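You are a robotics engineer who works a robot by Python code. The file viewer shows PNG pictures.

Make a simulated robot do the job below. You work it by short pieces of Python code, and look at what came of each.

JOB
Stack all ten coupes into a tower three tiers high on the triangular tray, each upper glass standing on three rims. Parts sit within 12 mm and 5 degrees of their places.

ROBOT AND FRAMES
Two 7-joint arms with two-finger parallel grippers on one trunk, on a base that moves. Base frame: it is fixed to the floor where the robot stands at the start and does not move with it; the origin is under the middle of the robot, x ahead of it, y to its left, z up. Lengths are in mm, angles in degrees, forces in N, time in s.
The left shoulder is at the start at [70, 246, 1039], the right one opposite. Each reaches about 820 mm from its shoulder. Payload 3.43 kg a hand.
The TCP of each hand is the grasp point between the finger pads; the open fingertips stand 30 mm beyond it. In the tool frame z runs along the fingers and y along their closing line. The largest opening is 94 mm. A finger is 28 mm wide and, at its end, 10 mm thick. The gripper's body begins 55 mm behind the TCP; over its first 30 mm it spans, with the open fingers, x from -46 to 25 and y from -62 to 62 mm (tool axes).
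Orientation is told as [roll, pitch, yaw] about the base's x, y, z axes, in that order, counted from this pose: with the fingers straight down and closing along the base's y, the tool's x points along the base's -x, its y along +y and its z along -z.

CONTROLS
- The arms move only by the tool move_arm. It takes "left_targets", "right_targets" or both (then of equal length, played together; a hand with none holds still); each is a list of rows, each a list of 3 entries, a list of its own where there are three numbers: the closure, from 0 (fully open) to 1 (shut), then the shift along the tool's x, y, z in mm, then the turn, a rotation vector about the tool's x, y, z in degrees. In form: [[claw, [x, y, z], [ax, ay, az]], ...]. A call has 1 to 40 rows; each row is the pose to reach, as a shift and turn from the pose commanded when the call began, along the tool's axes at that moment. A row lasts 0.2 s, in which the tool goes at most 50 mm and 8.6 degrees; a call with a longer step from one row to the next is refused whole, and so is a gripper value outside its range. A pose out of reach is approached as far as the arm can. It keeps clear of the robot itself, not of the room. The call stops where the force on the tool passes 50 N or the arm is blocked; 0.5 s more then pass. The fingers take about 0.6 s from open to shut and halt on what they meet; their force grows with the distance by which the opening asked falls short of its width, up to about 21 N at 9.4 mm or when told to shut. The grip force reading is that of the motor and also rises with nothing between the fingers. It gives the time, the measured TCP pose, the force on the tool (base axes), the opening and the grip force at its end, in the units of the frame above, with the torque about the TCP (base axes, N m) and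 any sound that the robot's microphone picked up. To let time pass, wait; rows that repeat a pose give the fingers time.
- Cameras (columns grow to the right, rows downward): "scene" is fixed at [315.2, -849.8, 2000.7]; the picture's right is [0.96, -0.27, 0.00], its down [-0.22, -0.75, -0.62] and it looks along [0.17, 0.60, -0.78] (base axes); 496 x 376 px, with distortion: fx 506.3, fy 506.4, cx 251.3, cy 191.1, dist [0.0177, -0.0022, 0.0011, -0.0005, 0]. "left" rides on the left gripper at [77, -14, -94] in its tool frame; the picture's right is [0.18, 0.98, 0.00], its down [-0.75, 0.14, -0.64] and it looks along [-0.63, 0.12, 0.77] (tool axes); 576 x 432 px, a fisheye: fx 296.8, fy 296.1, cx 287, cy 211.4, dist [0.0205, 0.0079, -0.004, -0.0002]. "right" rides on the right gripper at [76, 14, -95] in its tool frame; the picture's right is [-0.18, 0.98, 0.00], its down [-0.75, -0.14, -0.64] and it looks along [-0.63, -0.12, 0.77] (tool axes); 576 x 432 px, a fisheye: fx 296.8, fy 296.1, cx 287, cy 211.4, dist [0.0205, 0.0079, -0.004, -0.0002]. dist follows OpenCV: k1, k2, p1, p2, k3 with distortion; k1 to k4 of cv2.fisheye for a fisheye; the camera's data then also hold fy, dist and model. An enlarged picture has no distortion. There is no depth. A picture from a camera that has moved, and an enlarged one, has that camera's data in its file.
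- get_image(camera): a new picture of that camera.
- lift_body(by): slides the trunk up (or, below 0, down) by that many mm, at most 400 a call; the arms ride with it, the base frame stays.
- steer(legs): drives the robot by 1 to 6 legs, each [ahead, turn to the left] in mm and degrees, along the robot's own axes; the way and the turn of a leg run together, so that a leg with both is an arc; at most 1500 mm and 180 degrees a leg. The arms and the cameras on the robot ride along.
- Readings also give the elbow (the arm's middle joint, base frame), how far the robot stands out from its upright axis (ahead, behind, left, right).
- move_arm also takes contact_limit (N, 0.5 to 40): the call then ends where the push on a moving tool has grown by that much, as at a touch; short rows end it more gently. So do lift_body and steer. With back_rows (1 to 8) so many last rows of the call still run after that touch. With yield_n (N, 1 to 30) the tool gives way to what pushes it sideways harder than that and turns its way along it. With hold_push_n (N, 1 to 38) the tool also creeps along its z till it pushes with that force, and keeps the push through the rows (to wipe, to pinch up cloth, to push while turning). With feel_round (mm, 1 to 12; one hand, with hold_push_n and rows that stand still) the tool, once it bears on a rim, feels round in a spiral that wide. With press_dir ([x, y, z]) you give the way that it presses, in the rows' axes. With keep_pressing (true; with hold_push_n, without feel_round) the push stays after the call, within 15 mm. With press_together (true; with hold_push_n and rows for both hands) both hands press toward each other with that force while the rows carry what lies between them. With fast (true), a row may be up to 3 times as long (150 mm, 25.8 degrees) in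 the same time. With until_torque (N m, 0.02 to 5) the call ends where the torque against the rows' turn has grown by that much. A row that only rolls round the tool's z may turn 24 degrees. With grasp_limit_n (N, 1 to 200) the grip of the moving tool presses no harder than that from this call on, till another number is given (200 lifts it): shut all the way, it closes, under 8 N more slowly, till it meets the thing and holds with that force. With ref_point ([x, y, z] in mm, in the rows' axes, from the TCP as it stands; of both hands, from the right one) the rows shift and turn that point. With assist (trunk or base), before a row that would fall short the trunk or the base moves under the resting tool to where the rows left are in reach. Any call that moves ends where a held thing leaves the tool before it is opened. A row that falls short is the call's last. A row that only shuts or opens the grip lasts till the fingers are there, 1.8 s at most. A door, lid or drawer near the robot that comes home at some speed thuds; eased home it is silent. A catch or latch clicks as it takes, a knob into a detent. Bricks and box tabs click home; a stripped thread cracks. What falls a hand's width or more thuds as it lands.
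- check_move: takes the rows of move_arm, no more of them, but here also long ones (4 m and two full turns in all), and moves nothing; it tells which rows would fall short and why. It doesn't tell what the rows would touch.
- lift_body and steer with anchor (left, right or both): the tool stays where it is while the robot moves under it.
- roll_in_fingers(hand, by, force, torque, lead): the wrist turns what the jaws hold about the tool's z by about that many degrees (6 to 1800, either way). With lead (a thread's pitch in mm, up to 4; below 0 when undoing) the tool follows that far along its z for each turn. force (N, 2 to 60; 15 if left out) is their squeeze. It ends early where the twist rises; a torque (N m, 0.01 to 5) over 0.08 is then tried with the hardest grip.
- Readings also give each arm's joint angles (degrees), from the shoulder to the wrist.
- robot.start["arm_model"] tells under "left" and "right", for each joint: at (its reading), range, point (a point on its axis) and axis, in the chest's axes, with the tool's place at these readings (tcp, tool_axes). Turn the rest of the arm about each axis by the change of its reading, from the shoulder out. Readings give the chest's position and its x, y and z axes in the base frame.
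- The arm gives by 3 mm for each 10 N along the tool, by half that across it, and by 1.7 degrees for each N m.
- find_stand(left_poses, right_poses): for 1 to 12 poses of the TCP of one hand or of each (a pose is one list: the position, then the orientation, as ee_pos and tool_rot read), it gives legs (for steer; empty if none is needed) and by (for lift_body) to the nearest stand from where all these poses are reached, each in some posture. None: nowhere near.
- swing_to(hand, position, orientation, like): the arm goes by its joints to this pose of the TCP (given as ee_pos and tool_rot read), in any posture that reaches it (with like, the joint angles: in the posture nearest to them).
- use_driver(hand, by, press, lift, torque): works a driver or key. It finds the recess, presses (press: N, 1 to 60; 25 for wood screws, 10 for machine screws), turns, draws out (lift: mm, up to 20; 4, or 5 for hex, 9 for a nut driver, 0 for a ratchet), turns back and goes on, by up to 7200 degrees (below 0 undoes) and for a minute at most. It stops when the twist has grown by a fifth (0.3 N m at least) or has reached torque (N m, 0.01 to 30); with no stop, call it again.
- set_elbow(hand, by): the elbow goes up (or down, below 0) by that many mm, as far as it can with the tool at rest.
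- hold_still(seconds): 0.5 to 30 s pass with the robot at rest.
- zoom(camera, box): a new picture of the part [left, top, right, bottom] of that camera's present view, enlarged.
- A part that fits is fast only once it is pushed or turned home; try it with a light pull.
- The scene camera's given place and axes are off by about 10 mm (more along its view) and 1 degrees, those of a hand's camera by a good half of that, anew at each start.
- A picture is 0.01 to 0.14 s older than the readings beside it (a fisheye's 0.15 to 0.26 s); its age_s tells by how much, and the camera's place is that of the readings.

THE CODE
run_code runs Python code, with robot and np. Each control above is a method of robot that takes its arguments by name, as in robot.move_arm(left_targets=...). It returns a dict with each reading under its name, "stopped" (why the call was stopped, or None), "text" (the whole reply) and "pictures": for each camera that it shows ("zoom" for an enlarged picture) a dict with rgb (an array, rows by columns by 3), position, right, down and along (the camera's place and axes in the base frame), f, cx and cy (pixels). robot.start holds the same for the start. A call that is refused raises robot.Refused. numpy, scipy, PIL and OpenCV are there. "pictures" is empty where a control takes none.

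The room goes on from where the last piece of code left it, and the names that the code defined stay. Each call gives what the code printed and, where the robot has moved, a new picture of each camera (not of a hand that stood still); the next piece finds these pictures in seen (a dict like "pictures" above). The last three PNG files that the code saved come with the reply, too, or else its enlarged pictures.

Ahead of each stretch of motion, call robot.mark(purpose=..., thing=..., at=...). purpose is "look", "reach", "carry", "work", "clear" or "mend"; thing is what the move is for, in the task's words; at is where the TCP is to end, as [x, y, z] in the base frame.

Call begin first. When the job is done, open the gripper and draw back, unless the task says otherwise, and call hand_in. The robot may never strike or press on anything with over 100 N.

Request:
begin()

```text
The code runs in /workdir/runs/start0.
time_s: 0.0
left_ee_pos: [503.3, 241.2, 999.1]
left_tool_rot: [0.1, 0.0, 0.0]
left_wrist_force: [-0.2, -0.7, 0.7]
left_ft_torque: [0.01, 0.02, -0.01]
left_finger_gap: 94.1
left_grip_force: 0.2
left_joint angles: [162.0, 2.5, 2.6, 97.3, 18.0, -76.5, 24.7]
left_elbow: [185.2, 256.9, 1304.1]
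right_ee_pos: [416.8, -568.1, 1005.8]
right_tool_rot: [0.0, 0.1, 0.0]
right_wrist_force: [-0.6, -0.1, -0.2]
right_ft_torque: [-0.01, 0.01, 0.0]
right_finger_gap: 94.3
right_grip_force: 0.1
right_joint angles: [153.5, 9.3, -48.2, 86.0, 38.4, -82.9, -28.7]
right_elbow: [212.1, -314.5, 1283.3]
trunk travel left (down, up): [-619.0, 221.0]
robot x, y, heading: [-0.4, 0.1, -0.1]
stands out: [558.0, 272.0, 309.0, 630.0]
chest position: [0.6, -0.0, 1038.5]
chest axes: [[1.0, 0.0, -0.0001], [0.0, 1.0, 0.0001], [0.0001, -0.0001, 1.0]]
at 0 s; pictures: scene, right, left
```

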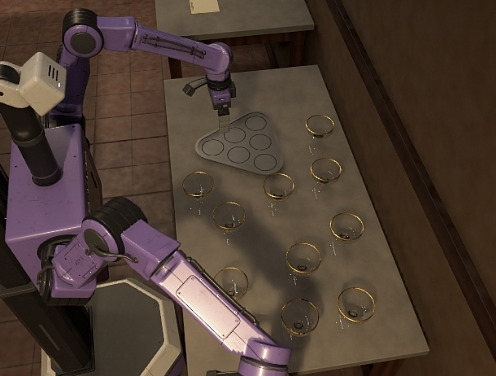

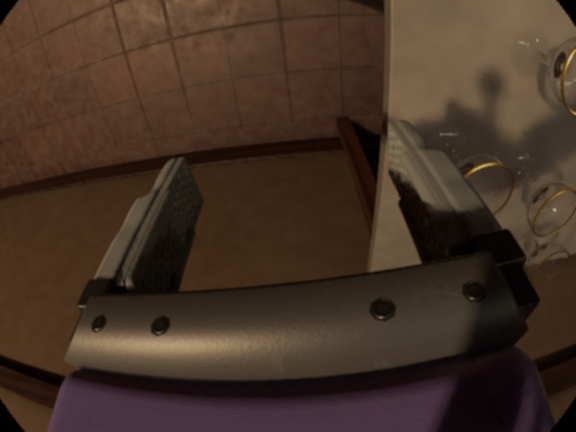

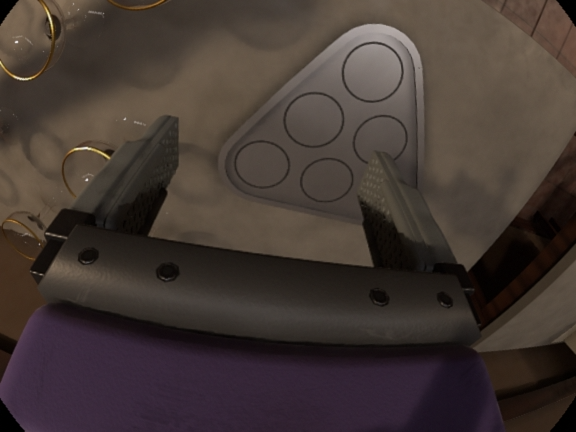

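```python
import pprint
from PIL import Image
s=robot.start
for k,v in s.items():
    if k=='pictures':
        for c,p in v.items():
            print(c,{a:(b if a!='rgb' else b.shape) for a,b in p.items()})
    else: print(k, v)
z1=robot.zoom(camera='scene',box=[170,90,350,230])
z2=robot.zoom(camera='scene',box=[200,200,400,360])
for z in (z1,z2):
    print({a:(b if a!='rgb' else b.shape) for a,b in z['pictures']['zoom'].items()})
```

```text
stopped None
text time_s: 0.0
left_ee_pos: [503.3, 241.2, 999.1]
left_tool_rot: [0.1, 0.0, 0.0]
left_wrist_force: [-0.2, -0.7, 0.7]
left_ft_torque: [0.01, 0.02, -0.01]
left_finger_gap: 94.1
left_grip_force: 0.2
left_joint angles: [162.0, 2.5, 2.6, 97.3, 18.0, -76.5, 24.7]
left_elbow: [185.2, 256.9, 1304.1]
right_ee_pos: [416.8, -568.1, 1005.8]
right_tool_rot: [0.0, 0.1, 0.0]
right_wrist_force: [-0.6, -0.1, -0.2]
right_ft_torque: [-0.01, 0.01, 0.0]
right_finger_gap: 94.3
right_grip_force: 0.1
right_joint angles: [153.5, 9.3, -48.2, 86.0, 38.4, -82.9, -28.7]
right_elbow: [212.1, -314.5, 1283.3]
trunk travel left (down, up): [-619.0, 221.0]
robot x, y, heading: [-0.4, 0.1, -0.1]
stands out: [558.0, 272.0, 309.0, 630.0]
chest position: [0.6, -0.0, 1038.5]
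chest axes: [[1.0, 0.0, -0.0001], [0.0, 1.0, 0.0001], [0.0001, -0.0001, 1.0]]
time_s 0.0
left_ee_pos [503.3, 241.2, 999.1]
left_tool_rot [0.1, 0.0, 0.0]
left_wrist_force [-0.2, -0.7, 0.7]
left_ft_torque [0.01, 0.02, -0.01]
left_finger_gap 94.1
left_grip_force 0.2
left_joint angles [162.0, 2.5, 2.6, 97.3, 18.0, -76.5, 24.7]
left_elbow [185.2, 256.9, 1304.1]
right_ee_pos [416.8, -568.1, 1005.8]
right_tool_rot [0.0, 0.1, 0.0]
right_wrist_force [-0.6, -0.1, -0.2]
right_ft_torque [-0.01, 0.01, 0.0]
right_finger_gap 94.3
right_grip_force 0.1
right_joint angles [153.5, 9.3, -48.2, 86.0, 38.4, -82.9, -28.7]
right_elbow [212.1, -314.5, 1283.3]
trunk travel left (down, up) [-619.0, 221.0]
robot x, y, heading [-0.4, 0.1, -0.1]
stands out [558.0, 272.0, 309.0, 630.0]
chest position [0.6, -0.0, 1038.5]
chest axes [[1.0, 0.0, -0.0001], [0.0, 1.0, 0.0001], [0.0001, -0.0001, 1.0]]
scene {'position': array([ 315.2, -849.8, 2000.7]), 'right': array([ 0.9615, -0.2747,  0.    ]), 'down': array([-0.2154, -0.7541, -0.6204]), 'along': array([ 0.1704,  0.5965, -0.7843]), 'f': 506.3, 'cx': 251.3, 'cy': 191.1, 'fy': 506.4, 'dist': array([ 0.0177, -0.0022,  0.0011, -0.0005,  0.    ]), 'model': 'radial', 'age_s': 0.024, 'rgb': (376, 496, 3)}
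right {'position': array([ 341.2, -552.6, 1100. ]), 'right': array([1.838e-01, 9.830e-01, 7.000e-04]), 'down': array([ 0.7534, -0.1413,  0.6422]), 'along': array([ 0.6314, -0.1176, -0.7665]), 'f': 296.8, 'cx': 287.0, 'cy': 211.4, 'fy': 296.1, 'dist': array([ 0.0205,  0.0079, -0.004 , -0.0002]), 'model': 'fisheye', 'age_s': 0.166, 'rgb': (432, 576, 3)}
left {'position': array([ 425.4,  227.4, 1093.2]), 'right': array([-1.840e-01,  9.829e-01, -8.000e-04]), 'down': array([0.754 , 0.1417, 0.6414]), 'along': array([ 0.6306,  0.1173, -0.7672]), 'f': 296.8, 'cx': 287.0, 'cy': 211.4, 'fy': 296.1, 'dist': array([ 0.0205,  0.0079, -0.004 , -0.0002]), 'model': 'fisheye', 'age_s': 0.234, 'rgb': (432, 576, 3)}
arm_model {'left': {'at': [161.98, 2.48, 2.58, 97.26, 18.03, -76.52, 24.7], 'range': [[-66.0, 170.0], [-23.0, 147.0], [-147.0, 147.0], [2.0, 144.0], [-164.0, 164.0], [-164.0, 164.0], [-172.0, 172.0]], 'point': [[69.9, 177.2, 0.1], [69.9, 246.4, 0.1], [96.7, 250.2, 82.6], [187.5, 257.6, 266.0], [296.9, 253.4, 247.4], [502.5, 242.0, 150.8], [502.5, 242.0, 95.8]], 'axis': [[0.0, -1.0, 0.0001], [-0.951, 0.0, 0.3093], [-0.309, -0.0434, -0.9501], [0.0294, 0.998, -0.0552], [-0.904, 0.0501, 0.4246], [-0.362, -0.7867, 0.5], [-0.0004, 0.0, 1.0]], 'slides': [False, False, False, False, False, False, False], 'tcp': [502.6, 242.0, -39.2], 'tool_axes': [[-1.0, 0.0, -0.0004], [0.0, 1.0, 0.0], [0.0004, 0.0, -1.0]]}, 'right': {'at': [153.49, 9.3, -48.23, 86.0, 38.43, -82.91, -28.68], 'range': [[-66.0, 170.0], [-23.0, 147.0], [-147.0, 147.0], [2.0, 144.0], [-164.0, 164.0], [-164.0, 164.0], [-172.0, 172.0]], 'point': [[69.9, -177.0, 0.1], [69.9, -246.2, 0.1], [108.1, -260.2, 76.8], [213.4, -314.7, 243.8], [286.6, -397.8, 234.1], [416.6, -567.4, 156.3], [416.6, -567.4, 101.3]], 'axis': [[0.0, -1.0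, 0.0001], [0.8949, 0.0, -0.4462], [0.4403, -0.1614, 0.8832], [0.7155, 0.6574, -0.2365], [0.5718, -0.7455, -0.3424], [-0.4154, -0.7598, -0.5002], [0.0004, -0.0002, -1.0]], 'slides': [False, False, False, False, False, False, False], 'tcp': [416.7, -567.4, -33.7], 'tool_axes': [[-1.0, 0.0, -0.0004], [0.0, 1.0, -0.0002], [0.0004, -0.0002, -1.0]]}}
{'position': array([ 315.2, -849.8, 2000.7]), 'right': array([ 0.9615, -0.2747,  0.    ]), 'down': array([-0.2154, -0.7541, -0.6204]), 'along': array([ 0.1704,  0.5965, -0.7843]), 'f': 1356.8, 'cx': 224.6, 'cy': 270.9, 'age_s': 0.024, 'rgb': (375, 496, 3)}
{'position': array([ 315.2, -849.8, 2000.7]), 'right': array([ 0.9615, -0.2747,  0.    ]), 'down': array([-0.2154, -0.7541, -0.6204]), 'along': array([ 0.1704,  0.5965, -0.7843]), 'f': 1191.0, 'cx': 133.6, 'cy': -20.9, 'age_s': 0.024, 'rgb': (375, 496, 3)}
at 0 s; pictures: 002_zoom.png, 003_zoom.png
```

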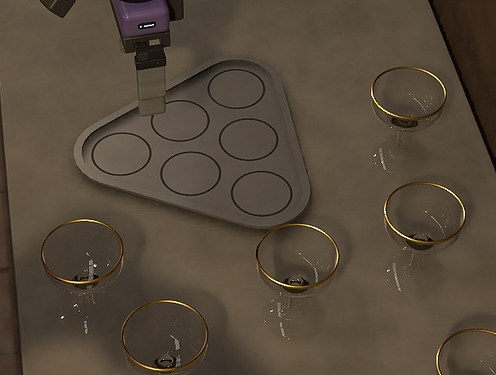

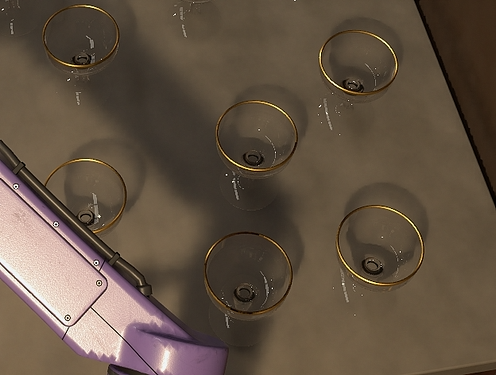

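```python
import cv2, os
def save(rgb,name,scale=1,gain=1.0):
    a=np.clip(rgb.astype(float)*gain,0,255).astype(np.uint8)
    im=Image.fromarray(a)
    if scale!=1: im=im.resize((int(im.width*scale),int(im.height*scale)),Image.BICUBIC)
    im.save(name)
def Z(cam,box):
    return robot.zoom(camera=cam,box=[int(b) for b in box])['pictures']['zoom']
za=Z('scene',[270,235,350,297]); save(za['rgb'],'a.png',2,2)
zb=Z('scene',[285,105,365,167]); save(zb['rgb'],'b.png',2,2)
zc=Z('left',[0,0,190,142]); save(zc['rgb'],'c.png',2,2)
print(os.getcwd())
```

```text
/workdir/runs/start0
at 0 s; pictures: a.png, b.png, c.png
```

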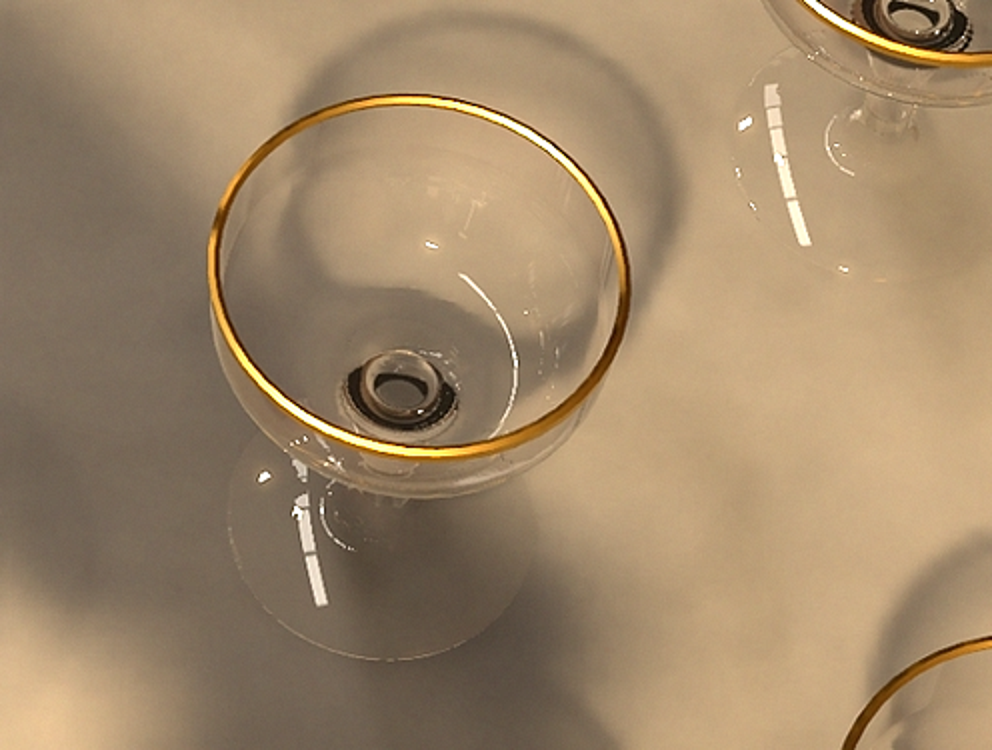

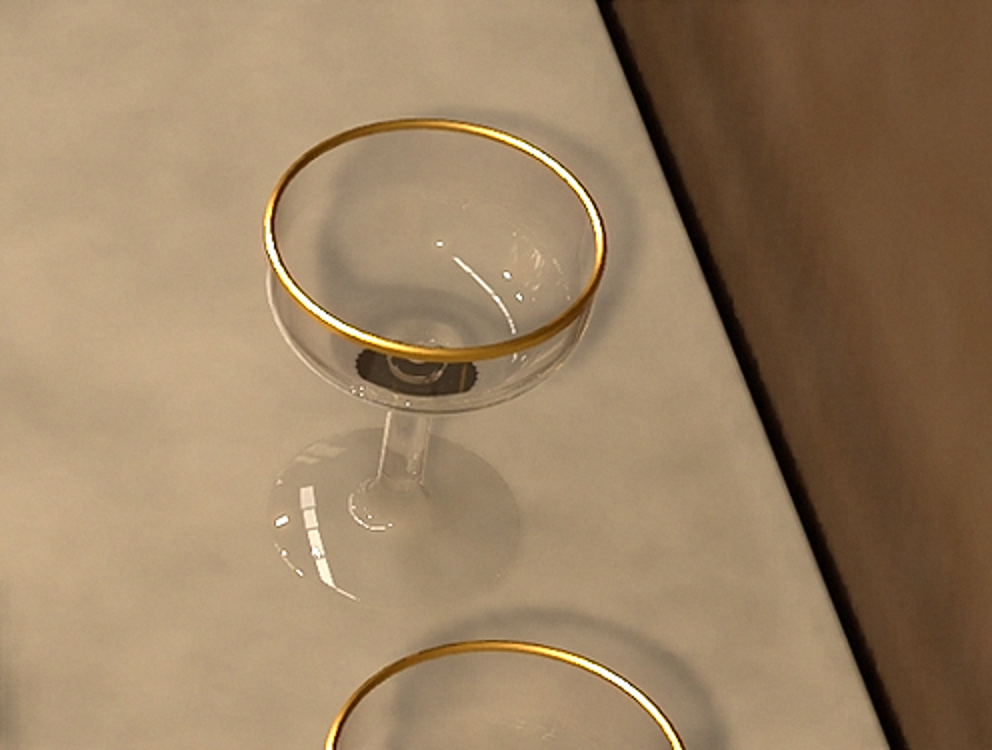

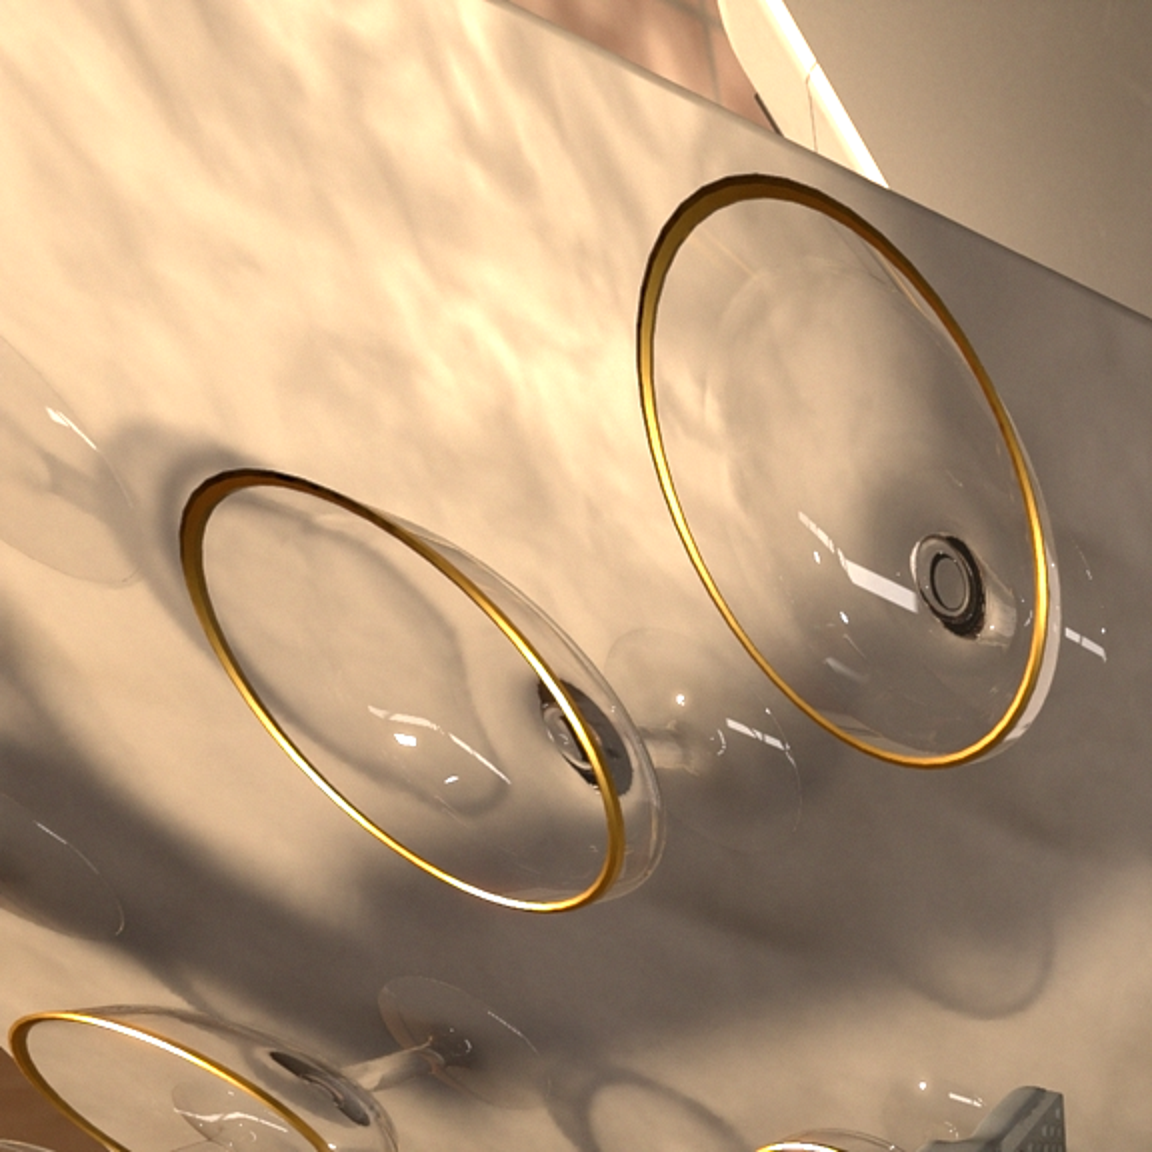

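```python
from scipy.spatial.transform import Rotation as Rot
from scipy.optimize import least_squares
from scipy import ndimage as ndi
def camR(p):
    M=np.array([p['right'],p['down'],p['along']],float)
    u,s_,vt=np.linalg.svd(M); return u@vt
def rays_c(p,uv):
    uv=np.atleast_2d(np.array(uv,float))
    K=np.array([[p['f'],0,p['cx']],[0,p.get('fy',p['f']),p['cy']],[0,0,1]])
    m=p.get('model')
    if m=='fisheye':
        x=(uv[:,0]-p['cx'])/p['f']; y=(uv[:,1]-p['cy'])/p['fy']; td=np.hypot(x,y); th=td.copy(); k=p['dist']
        for _ in range(20):
            f=th*(1+k[0]*th**2+k[1]*th**4+k[2]*th**6+k[3]*th**8)-td
            th-=f/(1+3*k[0]*th**2+5*k[1]*th**4+7*k[2]*th**6+9*k[3]*th**8)
        sc=np.sin(th)/np.maximum(td,1e-9)
        return np.c_[x*sc,y*sc,np.cos(th)]
    if m=='radial':
        n=cv2.undistortPoints(uv.reshape(-1,1,2),K,np.array(p['dist'])).reshape(-1,2)
    else:
        n=np.c_[(uv[:,0]-p['cx'])/p['f'],(uv[:,1]-p['cy'])/p.get('fy',p['f'])]
    d=np.c_[n,np.ones(len(n))]; return d/np.linalg.norm(d,axis=1)[:,None]
def rays(p,uv): return rays_c(p,uv)@camR(p)
def proj(p,X):
    X=np.atleast_2d(np.array(X,float)); c=(X-p['position'])@camR(p).T
    m=p.get('model')
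    if m=='fisheye':
        r=np.hypot(c[:,0],c[:,1]); th=np.arctan2(r,c[:,2]); k=p['dist']
        td=th*(1+k[0]*th**2+k[1]*th**4+k[2]*th**6+k[3]*th**8); sc=td/np.maximum(r,1e-9)
        return np.c_[p['f']*c[:,0]*sc+p['cx'],p['fy']*c[:,1]*sc+p['cy']]
    x=c[:,0]/c[:,2]; y=c[:,1]/c[:,2]
    if m=='radial':
        k1,k2,p1,p2,k3=p['dist']; r2=x*x+y*y; g=1+k1*r2+k2*r2**2+k3*r2**3
        x,y=x*g+2*p1*x*y+p2*(r2+2*x*x),y*g+p1*(r2+2*y*y)+2*p2*x*y
    return np.c_[p['f']*x+p['cx'],p.get('fy',p['f'])*y+p['cy']]
def onz(p,uv,z):
    d=rays(p,uv); t=(z-p['position'][2])/d[:,2]; return p['position']+d*t[:,None]
def tri(obs):
    A=np.zeros((3,3));b=np.zeros(3); L=[]
    for p,uv in obs:
        d=rays(p,uv)[0]; M=np.eye(3)-np.outer(d,d); A+=M; b+=M@p['position']; L.append((M,p['position']))
    X=np.linalg.solve(A,b); return X,[round(float(np.linalg.norm(M@(X-o))),1) for M,o in L]
P0=robot.start['pictures']; S,Lc,Rc=P0['scene'],P0['left'],P0['right']
zz=z1['pictures']['zoom']
np.set_printoptions(precision=1,suppress=True,linewidth=150)
for a,b in [((121,154),(372.5,72)),((190.5,174),(314,119.5)),((261.5,193.5),(262,164)),((248.5,139.5),(326.5,180)),((180,120.5),(380,139))]:
    print(tri([(zz,a),(Lc,b)]))
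print(tri([(zz,(82,251)),(zc,(845/2,470/2))]))
print(tri([(zz,(165,336)),(zc,(402/2,690/2))]))
print(tri([(zz,(297,256)),(zc,(402/2,690/2))]))
print({a:(b if a!='rgb' else b.shape) for a,b in zc.items()})
save(Lc['rgb'],'a.png',2,1.5);save(Rc['rgb'],'b.png',2,1.5);save(S['rgb'],'c.png',2.5,1.7)
```

```text
(array([503.4, 352.2, 710.9]), [15.6, 15.6])
(array([586.9, 296.5, 702.8]), [12.0, 12.0])
(array([667.4, 235. , 707.6]), [8.9, 8.9])
(array([684.5, 343.4, 693.4]), [7.3, 7.3])
(array([603.7, 411.9, 681.6]), [12.1, 12.1])
(array([404.7, 102.2, 846.8]), [19.0, 19.0])
(array([466.7, -37.1, 843.5]), [15.9, 15.9])
(array([538.5, -13.2, 891.9]), [93.2, 93.2])
{'position': array([ 425.4,  227.4, 1093.2]), 'right': array([-0.2,  1. , -0. ]), 'down': array([0.8, 0.1, 0.6]), 'along': array([ 0.6,  0.1, -0.8]), 'f': 303.5, 'cx': 650.8, 'cy': 650.8, 'age_s': 0.234, 'rgb': (576, 576, 3)}
at 0 s; pictures: a.png, b.png, c.png
```

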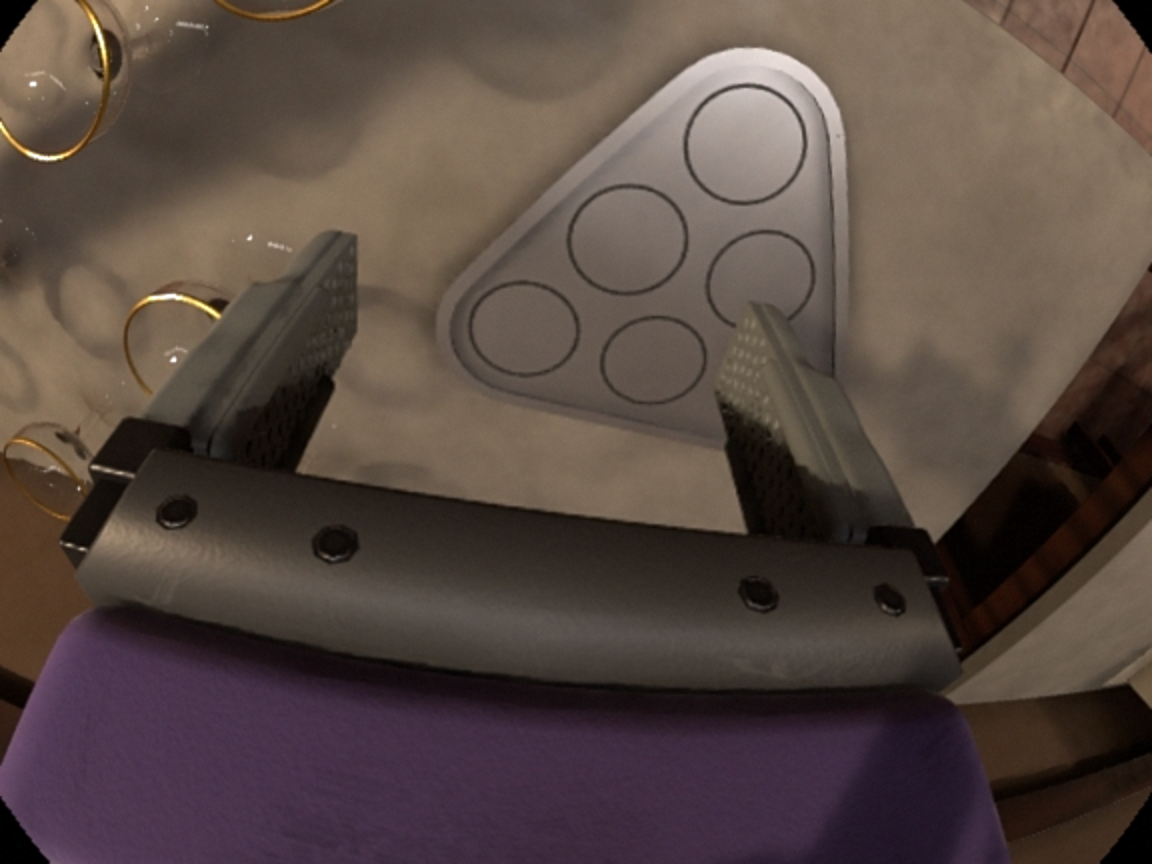

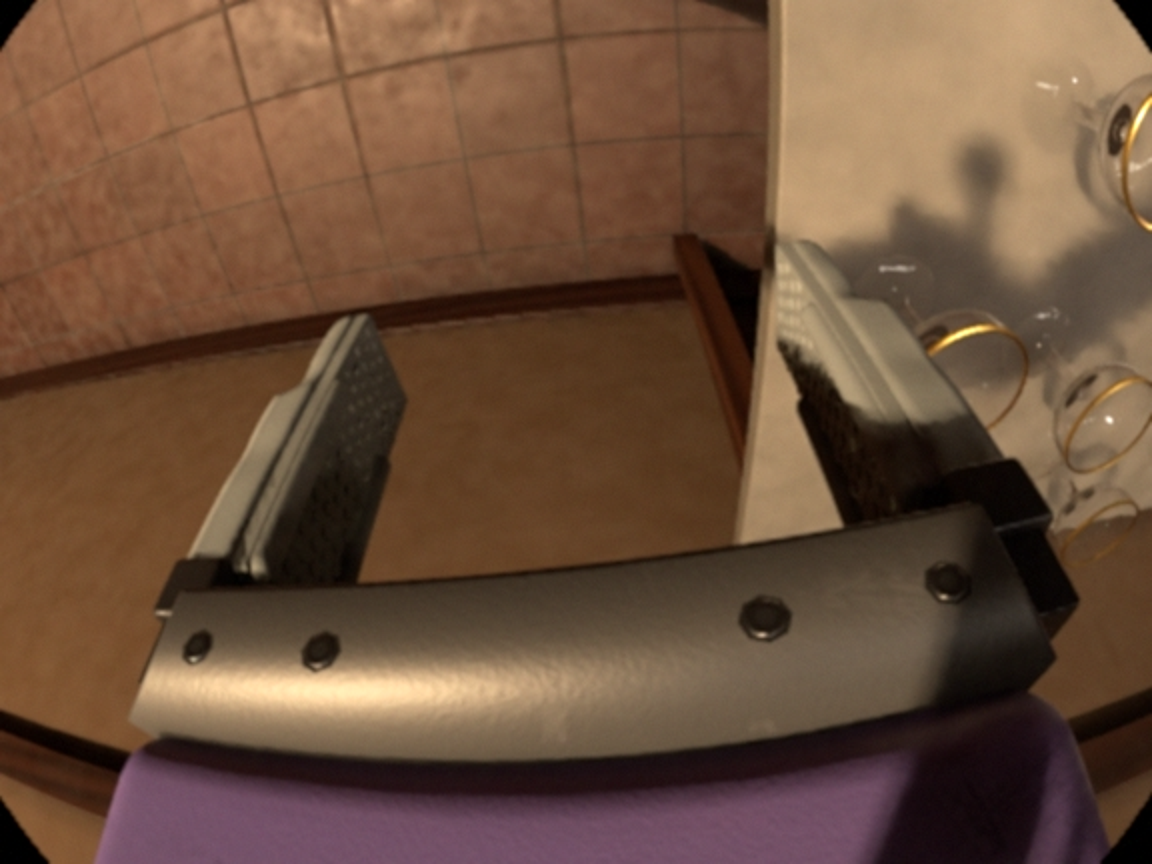

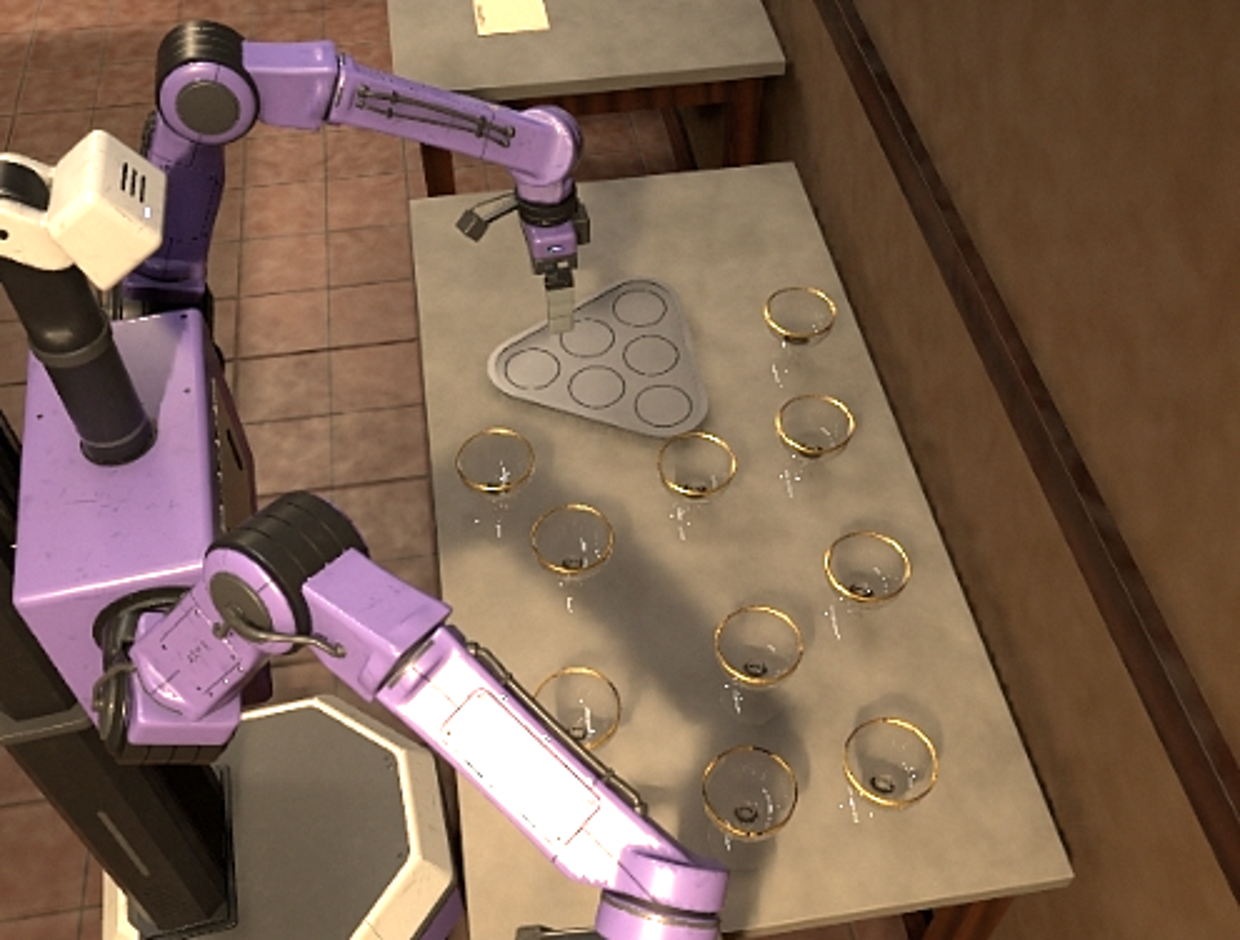

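```python
gpx={'A':(198,184),'B':(229,215),'C':(279,186),'D':(320,125),'E':(326,170),'F':(347,227),'G':(303,258),'H':(230,284),'I':(300,316),'J':(356,305)}
ZS={}
for k,(u,v) in gpx.items(): ZS[k]=Z('scene',[u-40,v-22,u+40,v+38])
ZS['tray']=Z('scene',[190,105,290,180])
ZS['lhand']=Z('scene',[175,75,255,135])
ZL={'g1':zc,'g2':Z('left',[0,110,170,270]),'tray':Z('left',[210,15,440,230]),'all':Z('left',[0,0,576,432])}
ZR={'g1':Z('right',[490,0,576,140]),'g2':Z('right',[420,110,576,300])}
def gold(rgb):
    a=rgb.astype(float); return (a[...,0]-a[...,2])/(a[...,0]+a[...,2]+10)
print({k:(v['rgb'].shape,v['f'],v['cx'],v['cy']) for k,v in {**ZL}.items()})
def tile(ims,name,cols=2,gain=1.6,sz=(576,576)):
    rows=(len(ims)+cols-1)//cols; T=Image.new('RGB',(sz[0]*cols,sz[1]*rows))
    for i,a in enumerate(ims): T.paste(Image.fromarray(np.clip(a.astype(float)*gain,0,255).astype(np.uint8)),((i%cols)*sz[0],(i//cols)*sz[1]))
    T.save(name)
tile([ZL['g2']['rgb'],ZL['tray']['rgb'],ZR['g1']['rgb'],ZR['g2']['rgb']],'a.png')
zn=Z('scene',[170,0,250,40])
tile([ZS['tray']['rgb'],ZS['lhand']['rgb'],zn['rgb'],np.dstack([gold(ZS['G']['rgb'])*160]*3)],'b.png',sz=(496,376))
save(ZS['lhand']['rgb'],'c.png',2.5,2)
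```

```text
{'g1': ((576, 576, 3), 303.5, 650.8, 650.8), 'g2': ((576, 576, 3), 544.4, 801.8, 350.9), 'tray': ((576, 576, 3), 590.6, 182.4, 520.7), 'all': ((576, 576, 3), 134.3, 287.8, 287.8)}
at 0 s; pictures: a.png, b.png, c.png
```

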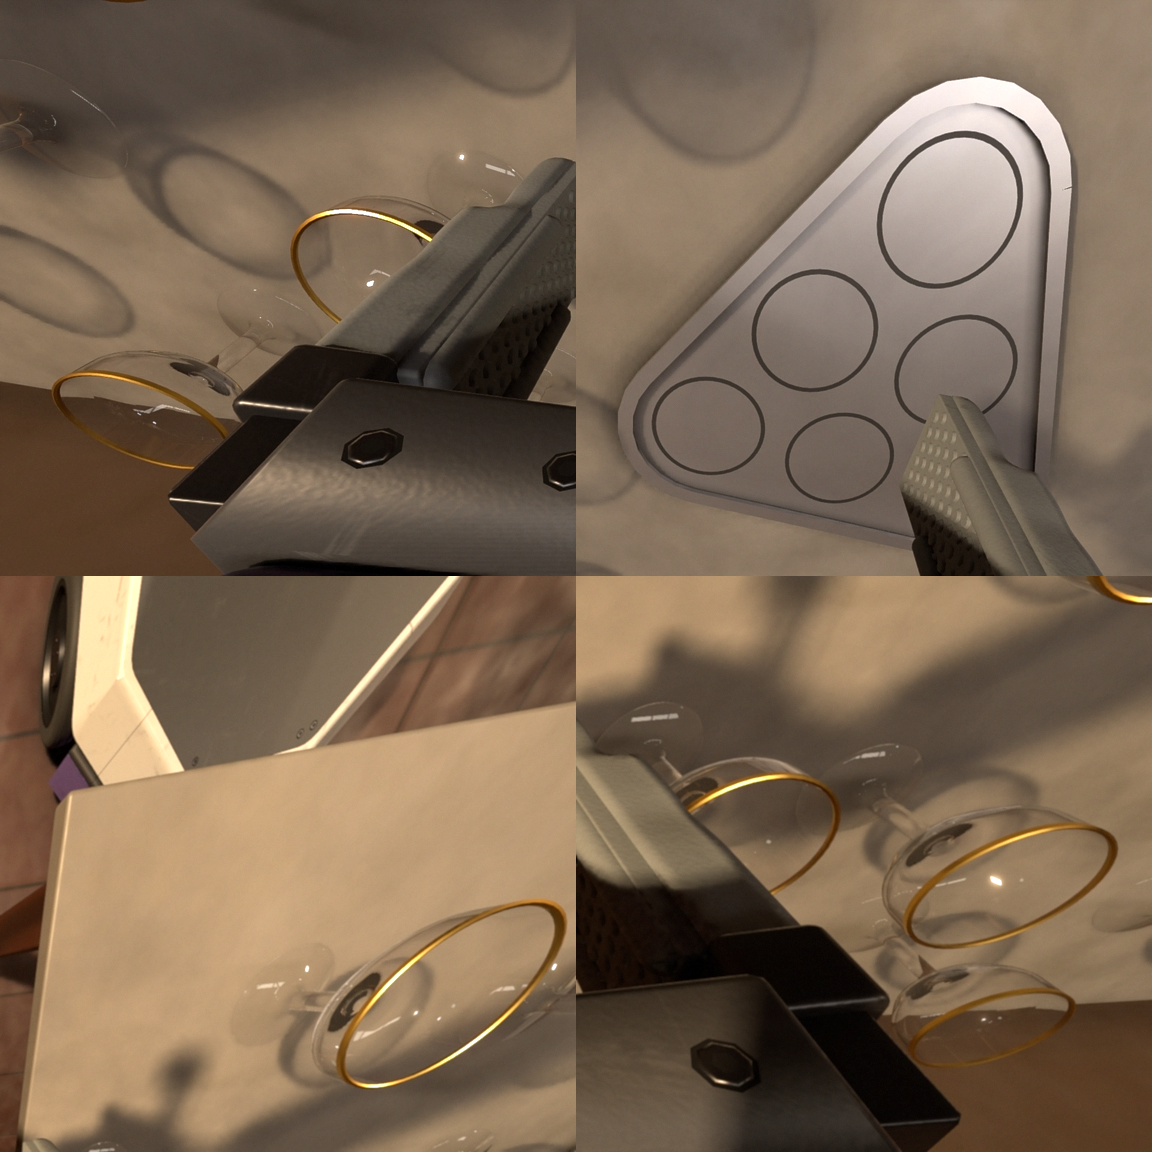

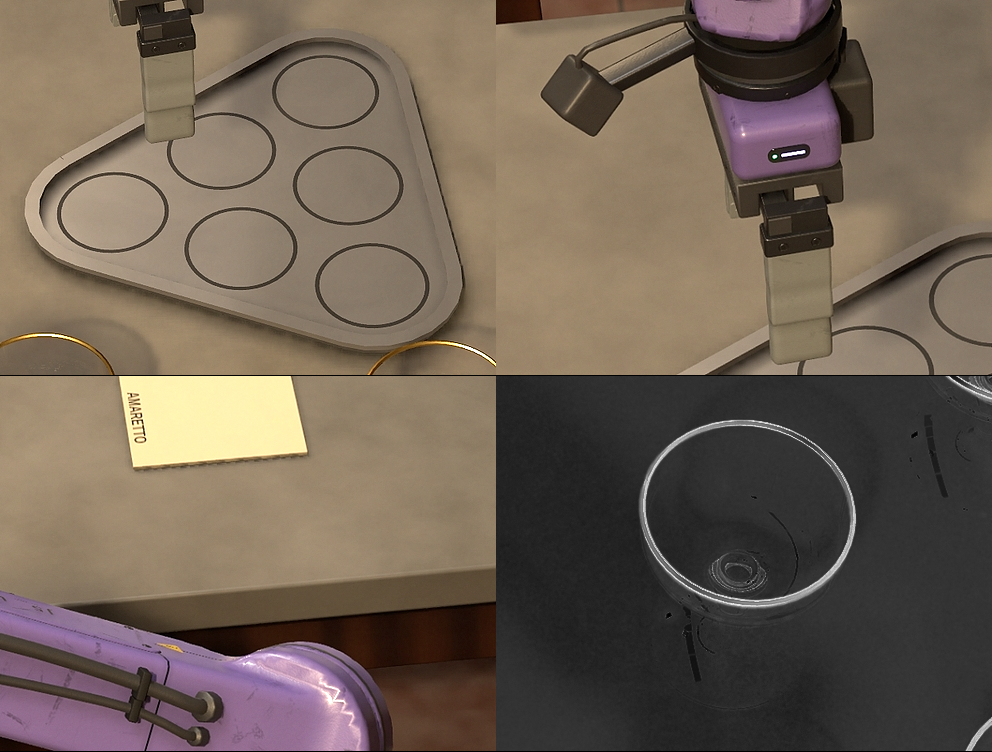

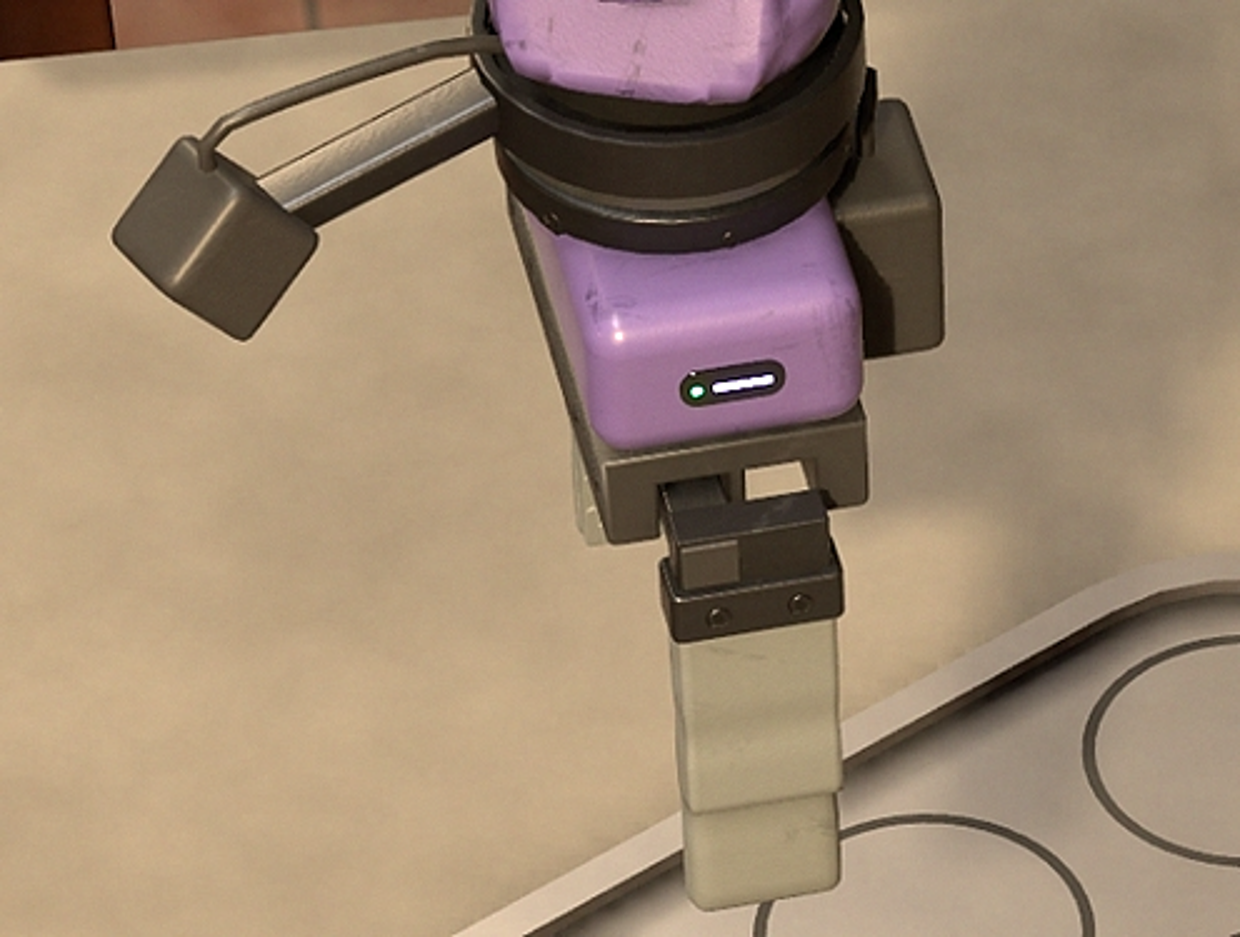

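```python
def gold_comps(p,thr=0.52,minpx=250):
    g=ndi.gaussian_filter(gold(p['rgb']),0.7); a=p['rgb'].astype(float)
    m=(g>thr)
    hi=(a[...,0]>200)&(a[...,1]>150)&ndi.binary_dilation(m,iterations=3)
    m=ndi.binary_closing(m|hi,iterations=1)
    lab,n=ndi.label(ndi.binary_dilation(m,iterations=2),np.ones((3,3))); out=[]
    for i in range(1,n+1):
        v,u=np.nonzero((lab==i)&m)
        if len(u)>=minpx: out.append(np.c_[u,v].astype(float))
    return out,m
def circfit(X,R=None):
    c=X[:,:2].mean(0)
    if R is None:
        r=least_squares(lambda q:np.hypot(*(X[:,:2]-q[:2]).T)-q[2],[*c,45],loss='soft_l1'); return r.x,np.std(r.fun)
    r=least_squares(lambda q:np.hypot(*(X[:,:2]-q[:2]).T)-R,circfit(X)[0][:2],loss='soft_l1'); return r.x,np.std(r.fun)
ms=[]
for nm,D in (('S',ZS),('L',ZL),('R',ZR)):
    for k,p in D.items():
        if k in('tray','lhand','all'): continue
        cs,m=gold_comps(p,0.52 if nm!='R' else 0.56)
        if nm!='S': ms.append(np.dstack([m*150]*3))
        for c in cs:
            print(nm,k,len(c),c.mean(0),*circfit(onz(p,c,845)))
tile(ms,'a.png')
```

```text
S A 2416 [245.4 148.9] [423.1  99.2  44.5] 1.0141949854975474
S A 1014 [406.1 281.4] [482.2 -35.1  44.1] 0.7378990523232093
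S B 791 [56.1 13.3] [423.4 100.   45.3] 1.3324877484746793
S B 2544 [247.3 149. ] [482.5 -35.6  44.5] 0.8848923930125743
S C 555 [462.5  57.4] [806.5  47.7  45.2] 0.8928570243489492
S C 2475 [242.6 145.3] [649.   28.4  44.4] 0.9891161194498285
S C 425 [ 25.  321.4] [482.4 -35.1  44.9] 0.4593152874138642
S D 1912 [248.2 145.3] [856.2 232.6  44.3] 0.9980452657478541
S D 685 [280.2 352.9] [805.6  49.1  43.6] 0.8539510499215502
S E 2478 [248.5 143.9] [805.7  48.2  44.4] 1.0204079865269196
S E 662 [ 29.  241.1] [649.4  28.3  44.2] 0.7521900335943451
S F 3211 [245.  144.4] [ 785.9 -161.9   44.5] 0.9257289239358599
S F 748 [ 54.7 293. ] [ 639.5 -222.9   43.1] 0.6954617882664678
S G 339 [475.2  11.4] [-18397.8 -17498.5  25812.6] 1.2142415040544925
S G 3204 [252.1 147.1] [ 637.7 -223.    44.5] 0.8582685053721139
S H 2051 [281.3 114.6] [ 433.2 -243.    44.6] 0.6841552656164526
S I 388 [488.3  53.4] [ 732.8 -390.2   60.3] 0.6474479160223602
S I 3280 [247.9 151.4] [ 574.3 -375.1   44.6] 0.6648230726390785
S J 3968 [247.6 143.8] [ 717.8 -384.1   44.6] 0.8148750063207689
S J 468 [ 10.6 221.9] [ 572.7 -373.8   46.5] 0.5359658625593673
L g1 2438 [395.2 148.6] [394.9 104.5  45.6] 0.6298772447167514
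L g1 2428 [188.1 315.2] [458.3 -31.7  45.6] 0.9432717595371866
L g1 504 [470.6 363.3] [394.6 104.5  46. ] 0.40747832870257267
L g1 468 [ 22.6 534.5] [ 621.3 -222.4   44.6] 1.1885614591736349
L g1 272 [127.2 546.5] [ 616.7 -211.8   36.9] 1.2670881622680121
L g2 539 [305.5 252.5] [627.3  36.7  44.1] 0.6294813879830439
L g2 333 [406.8 225.6] [629.3  36.8  48.5] 1.2493945220691978
L g2 1601 [131.8 412.7] [ 772.6 -154.    46.3] 1.4934684603440471
R g1 705 [544.3 363.1] [ 416.4 -211.1   45. ] 0.7205509129335363
R g1 296 [ 25.7 363.1] [ 334.6 -482.7    4.2] 2.0133547168904595
R g1 514 [353.  462.5] [ 417.3 -214.1   48. ] 0.9119366073589545
R g2 357 [537.   15.3] [ 410.5 -208.9   56.4] 0.5802446023568918
R g2 523 [245.1 250.9] [ 570.8 -346.5   44.5] 0.592316159753786
R g2 252 [135.8 217.9] [ 569.4 -352.5   45.1] 0.9767290077235147
R g2 867 [381.1 298.3] [ 631.8 -186.3   46.8] 1.0276021564015132
R g2 580 [508.4 300.1] [ 632.2 -182.4   45.1] 0.7281028296288328
R g2 673 [377.3 444.4] [ 785.3 -116.4   46.5] 1.5383334228280128
R g2 385 [469.  453.4] [ 785.7 -111.9   44.6] 1.2294119401071
at 0 s; pictures: a.png
```

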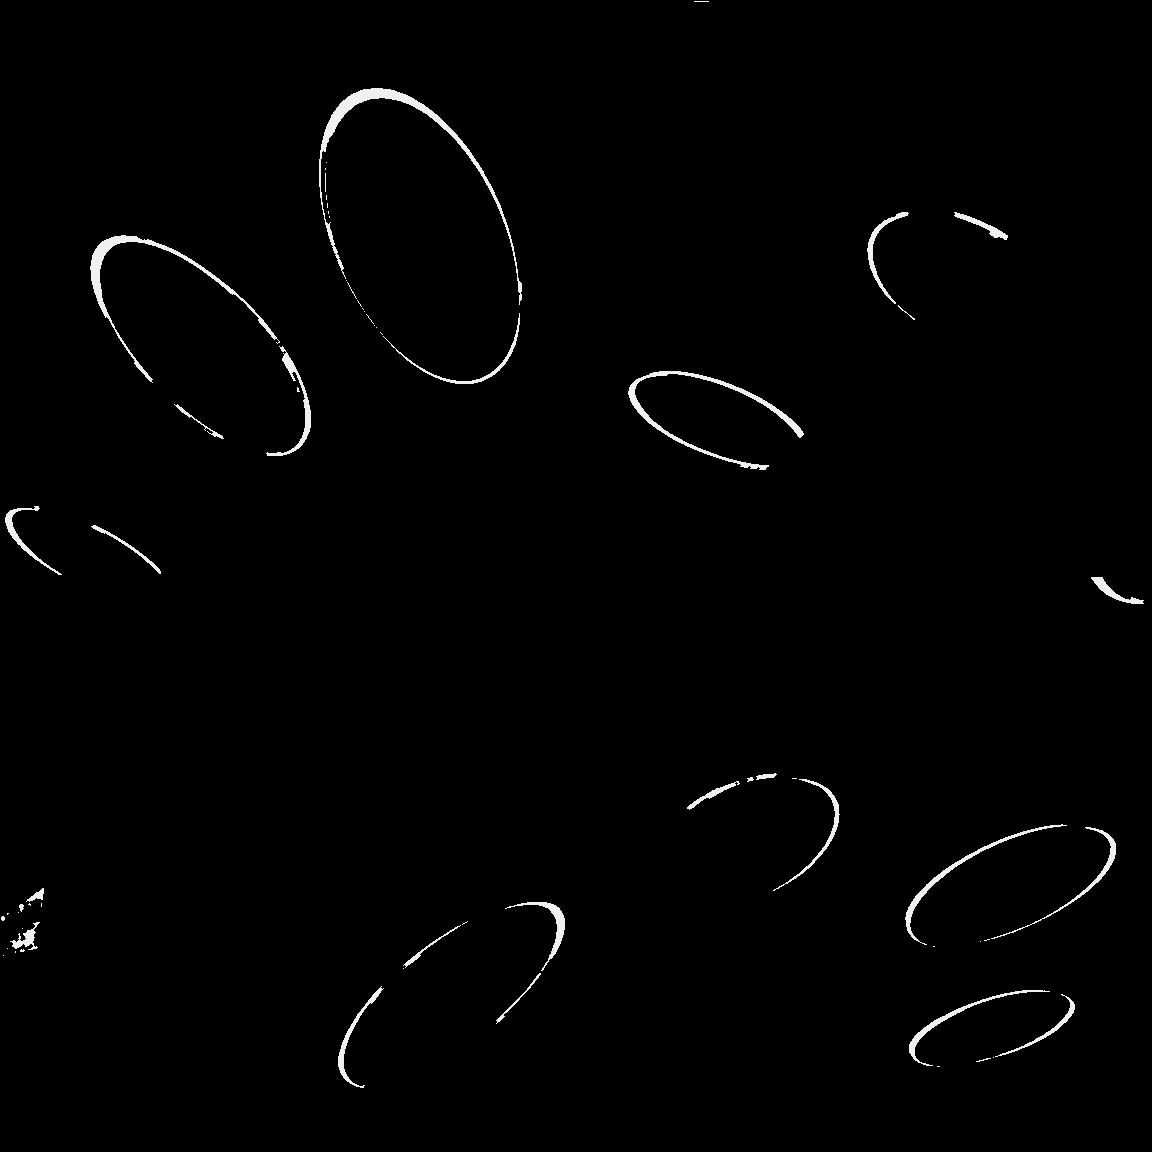

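```python
R0=np.diag([-1.,1,-1])
def rpy2R(r): return Rot.from_euler('xyz',r,degrees=True).as_matrix()@R0
def R2rpy(R): return Rot.from_matrix(R@R0.T).as_euler('xyz',degrees=True)
def pose(r,h): return np.array(r[h+'_ee_pos'],float),rpy2R(r[h+'_tool_rot'])
FT={'l1':Z('left',[125,100,205,180]),'l2':Z('left',[345,140,425,220]),'r1':Z('right',[135,145,215,225]),'r2':Z('right',[370,110,450,190])}
ims=[]
for k,p in FT.items():
    h='left' if k[0]=='l' else 'right'; t,R=pose(s,h); im=np.clip(p['rgb']*1.6,0,255).astype(np.uint8).copy()
    for x in(-14,14):
        for y in(-57,-47,47,57):
            u=proj(p,t+R@[x,y,30])[0]; cv2.circle(im,(int(u[0]),int(u[1])),3,(255,0,0) if abs(y)==47 else (0,255,0),-1)
    ims.append(im)
tile(ims,'a.png',gain=1)
def ring_comps(p,minpx=500):
    g=p['rgb'].astype(float).mean(2); bg=ndi.grey_closing(g,size=(13,13)); m=(g/bg<0.72)
    lab,n=ndi.label(m,np.ones((3,3))); out=[]
    for i in range(1,n+1):
        v,u=np.nonzero(lab==i)
        if len(u)>=minpx: out.append(np.c_[u,v].astype(float))
    return out,m
for p in (ZS['tray'],ZL['tray']):
    cs,m=ring_comps(p)
    for c in cs: print(len(c),c.mean(0),*circfit(onz(p,c,745)))
t,R=pose(s,'left')
print(proj(ZS['lhand'],[t+R@[14,-57,30],t+R@[-14,-57,30]])*2.5)
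```

```text
1539 [164.2  32.7] [591.6 490.7  21.7] 5.427307943848281
1762 [275.1  63.9] [680.8 330.7 112.2] 4.370574804032373
951 [325.2  92.1] [686.9 396.2  36.6] 0.8844158974086245
1186 [443.1 263.8] [326.4 344.  417.7] 8.65579999408098
955 [224.2 152.1] [600.6 359.7  36.6] 2.058858303264391
1472 [ 86.2 164.7] [564.2 275.1 116.8] 3.234651553677287
1054 [348.1 185.7] [676.1 303.5  36.6] 0.8832250086635756
1092 [112.6 212.5] [514.  323.3  36.7] 0.8902081472272919
1127 [240.4 248.5] [589.7 267.   36.7] 0.8886277144205378
2266 [208.1 309.4] [1584.3 1592.7 1718.2] 2.3871050707306085
1160 [371.9 285.5] [665.3 210.6  36.7] 0.881744440650308
2574 [461.6 273.5] [ 961.9 -475.2  994.1] 3.7404317290275584
2644 [374.6 203.9] [482.9 341.5  36.9] 0.8487734590675425
610 [486.9 321.2] [-371977.   809271.6  890494.5] 0.5990997369010589
1776 [238.9 326.1] [560.2 286.8  36.9] 0.83259320832949
1865 [115.8 405.3] [636.8 275.   86.5] 11.633504101107441
1320 [380.5 358.1] [568.9 380.9  36.9] 0.8244845443965467
1244 [131.7 422.5] [637.5 232.   37. ] 0.8137371378087405
1110 [263.2 455.3] [646.2 326.3  37. ] 0.8230792157356677
[[553.1 847.3]
 [699.8 818. ]]
at 0 s; pictures: a.png
```

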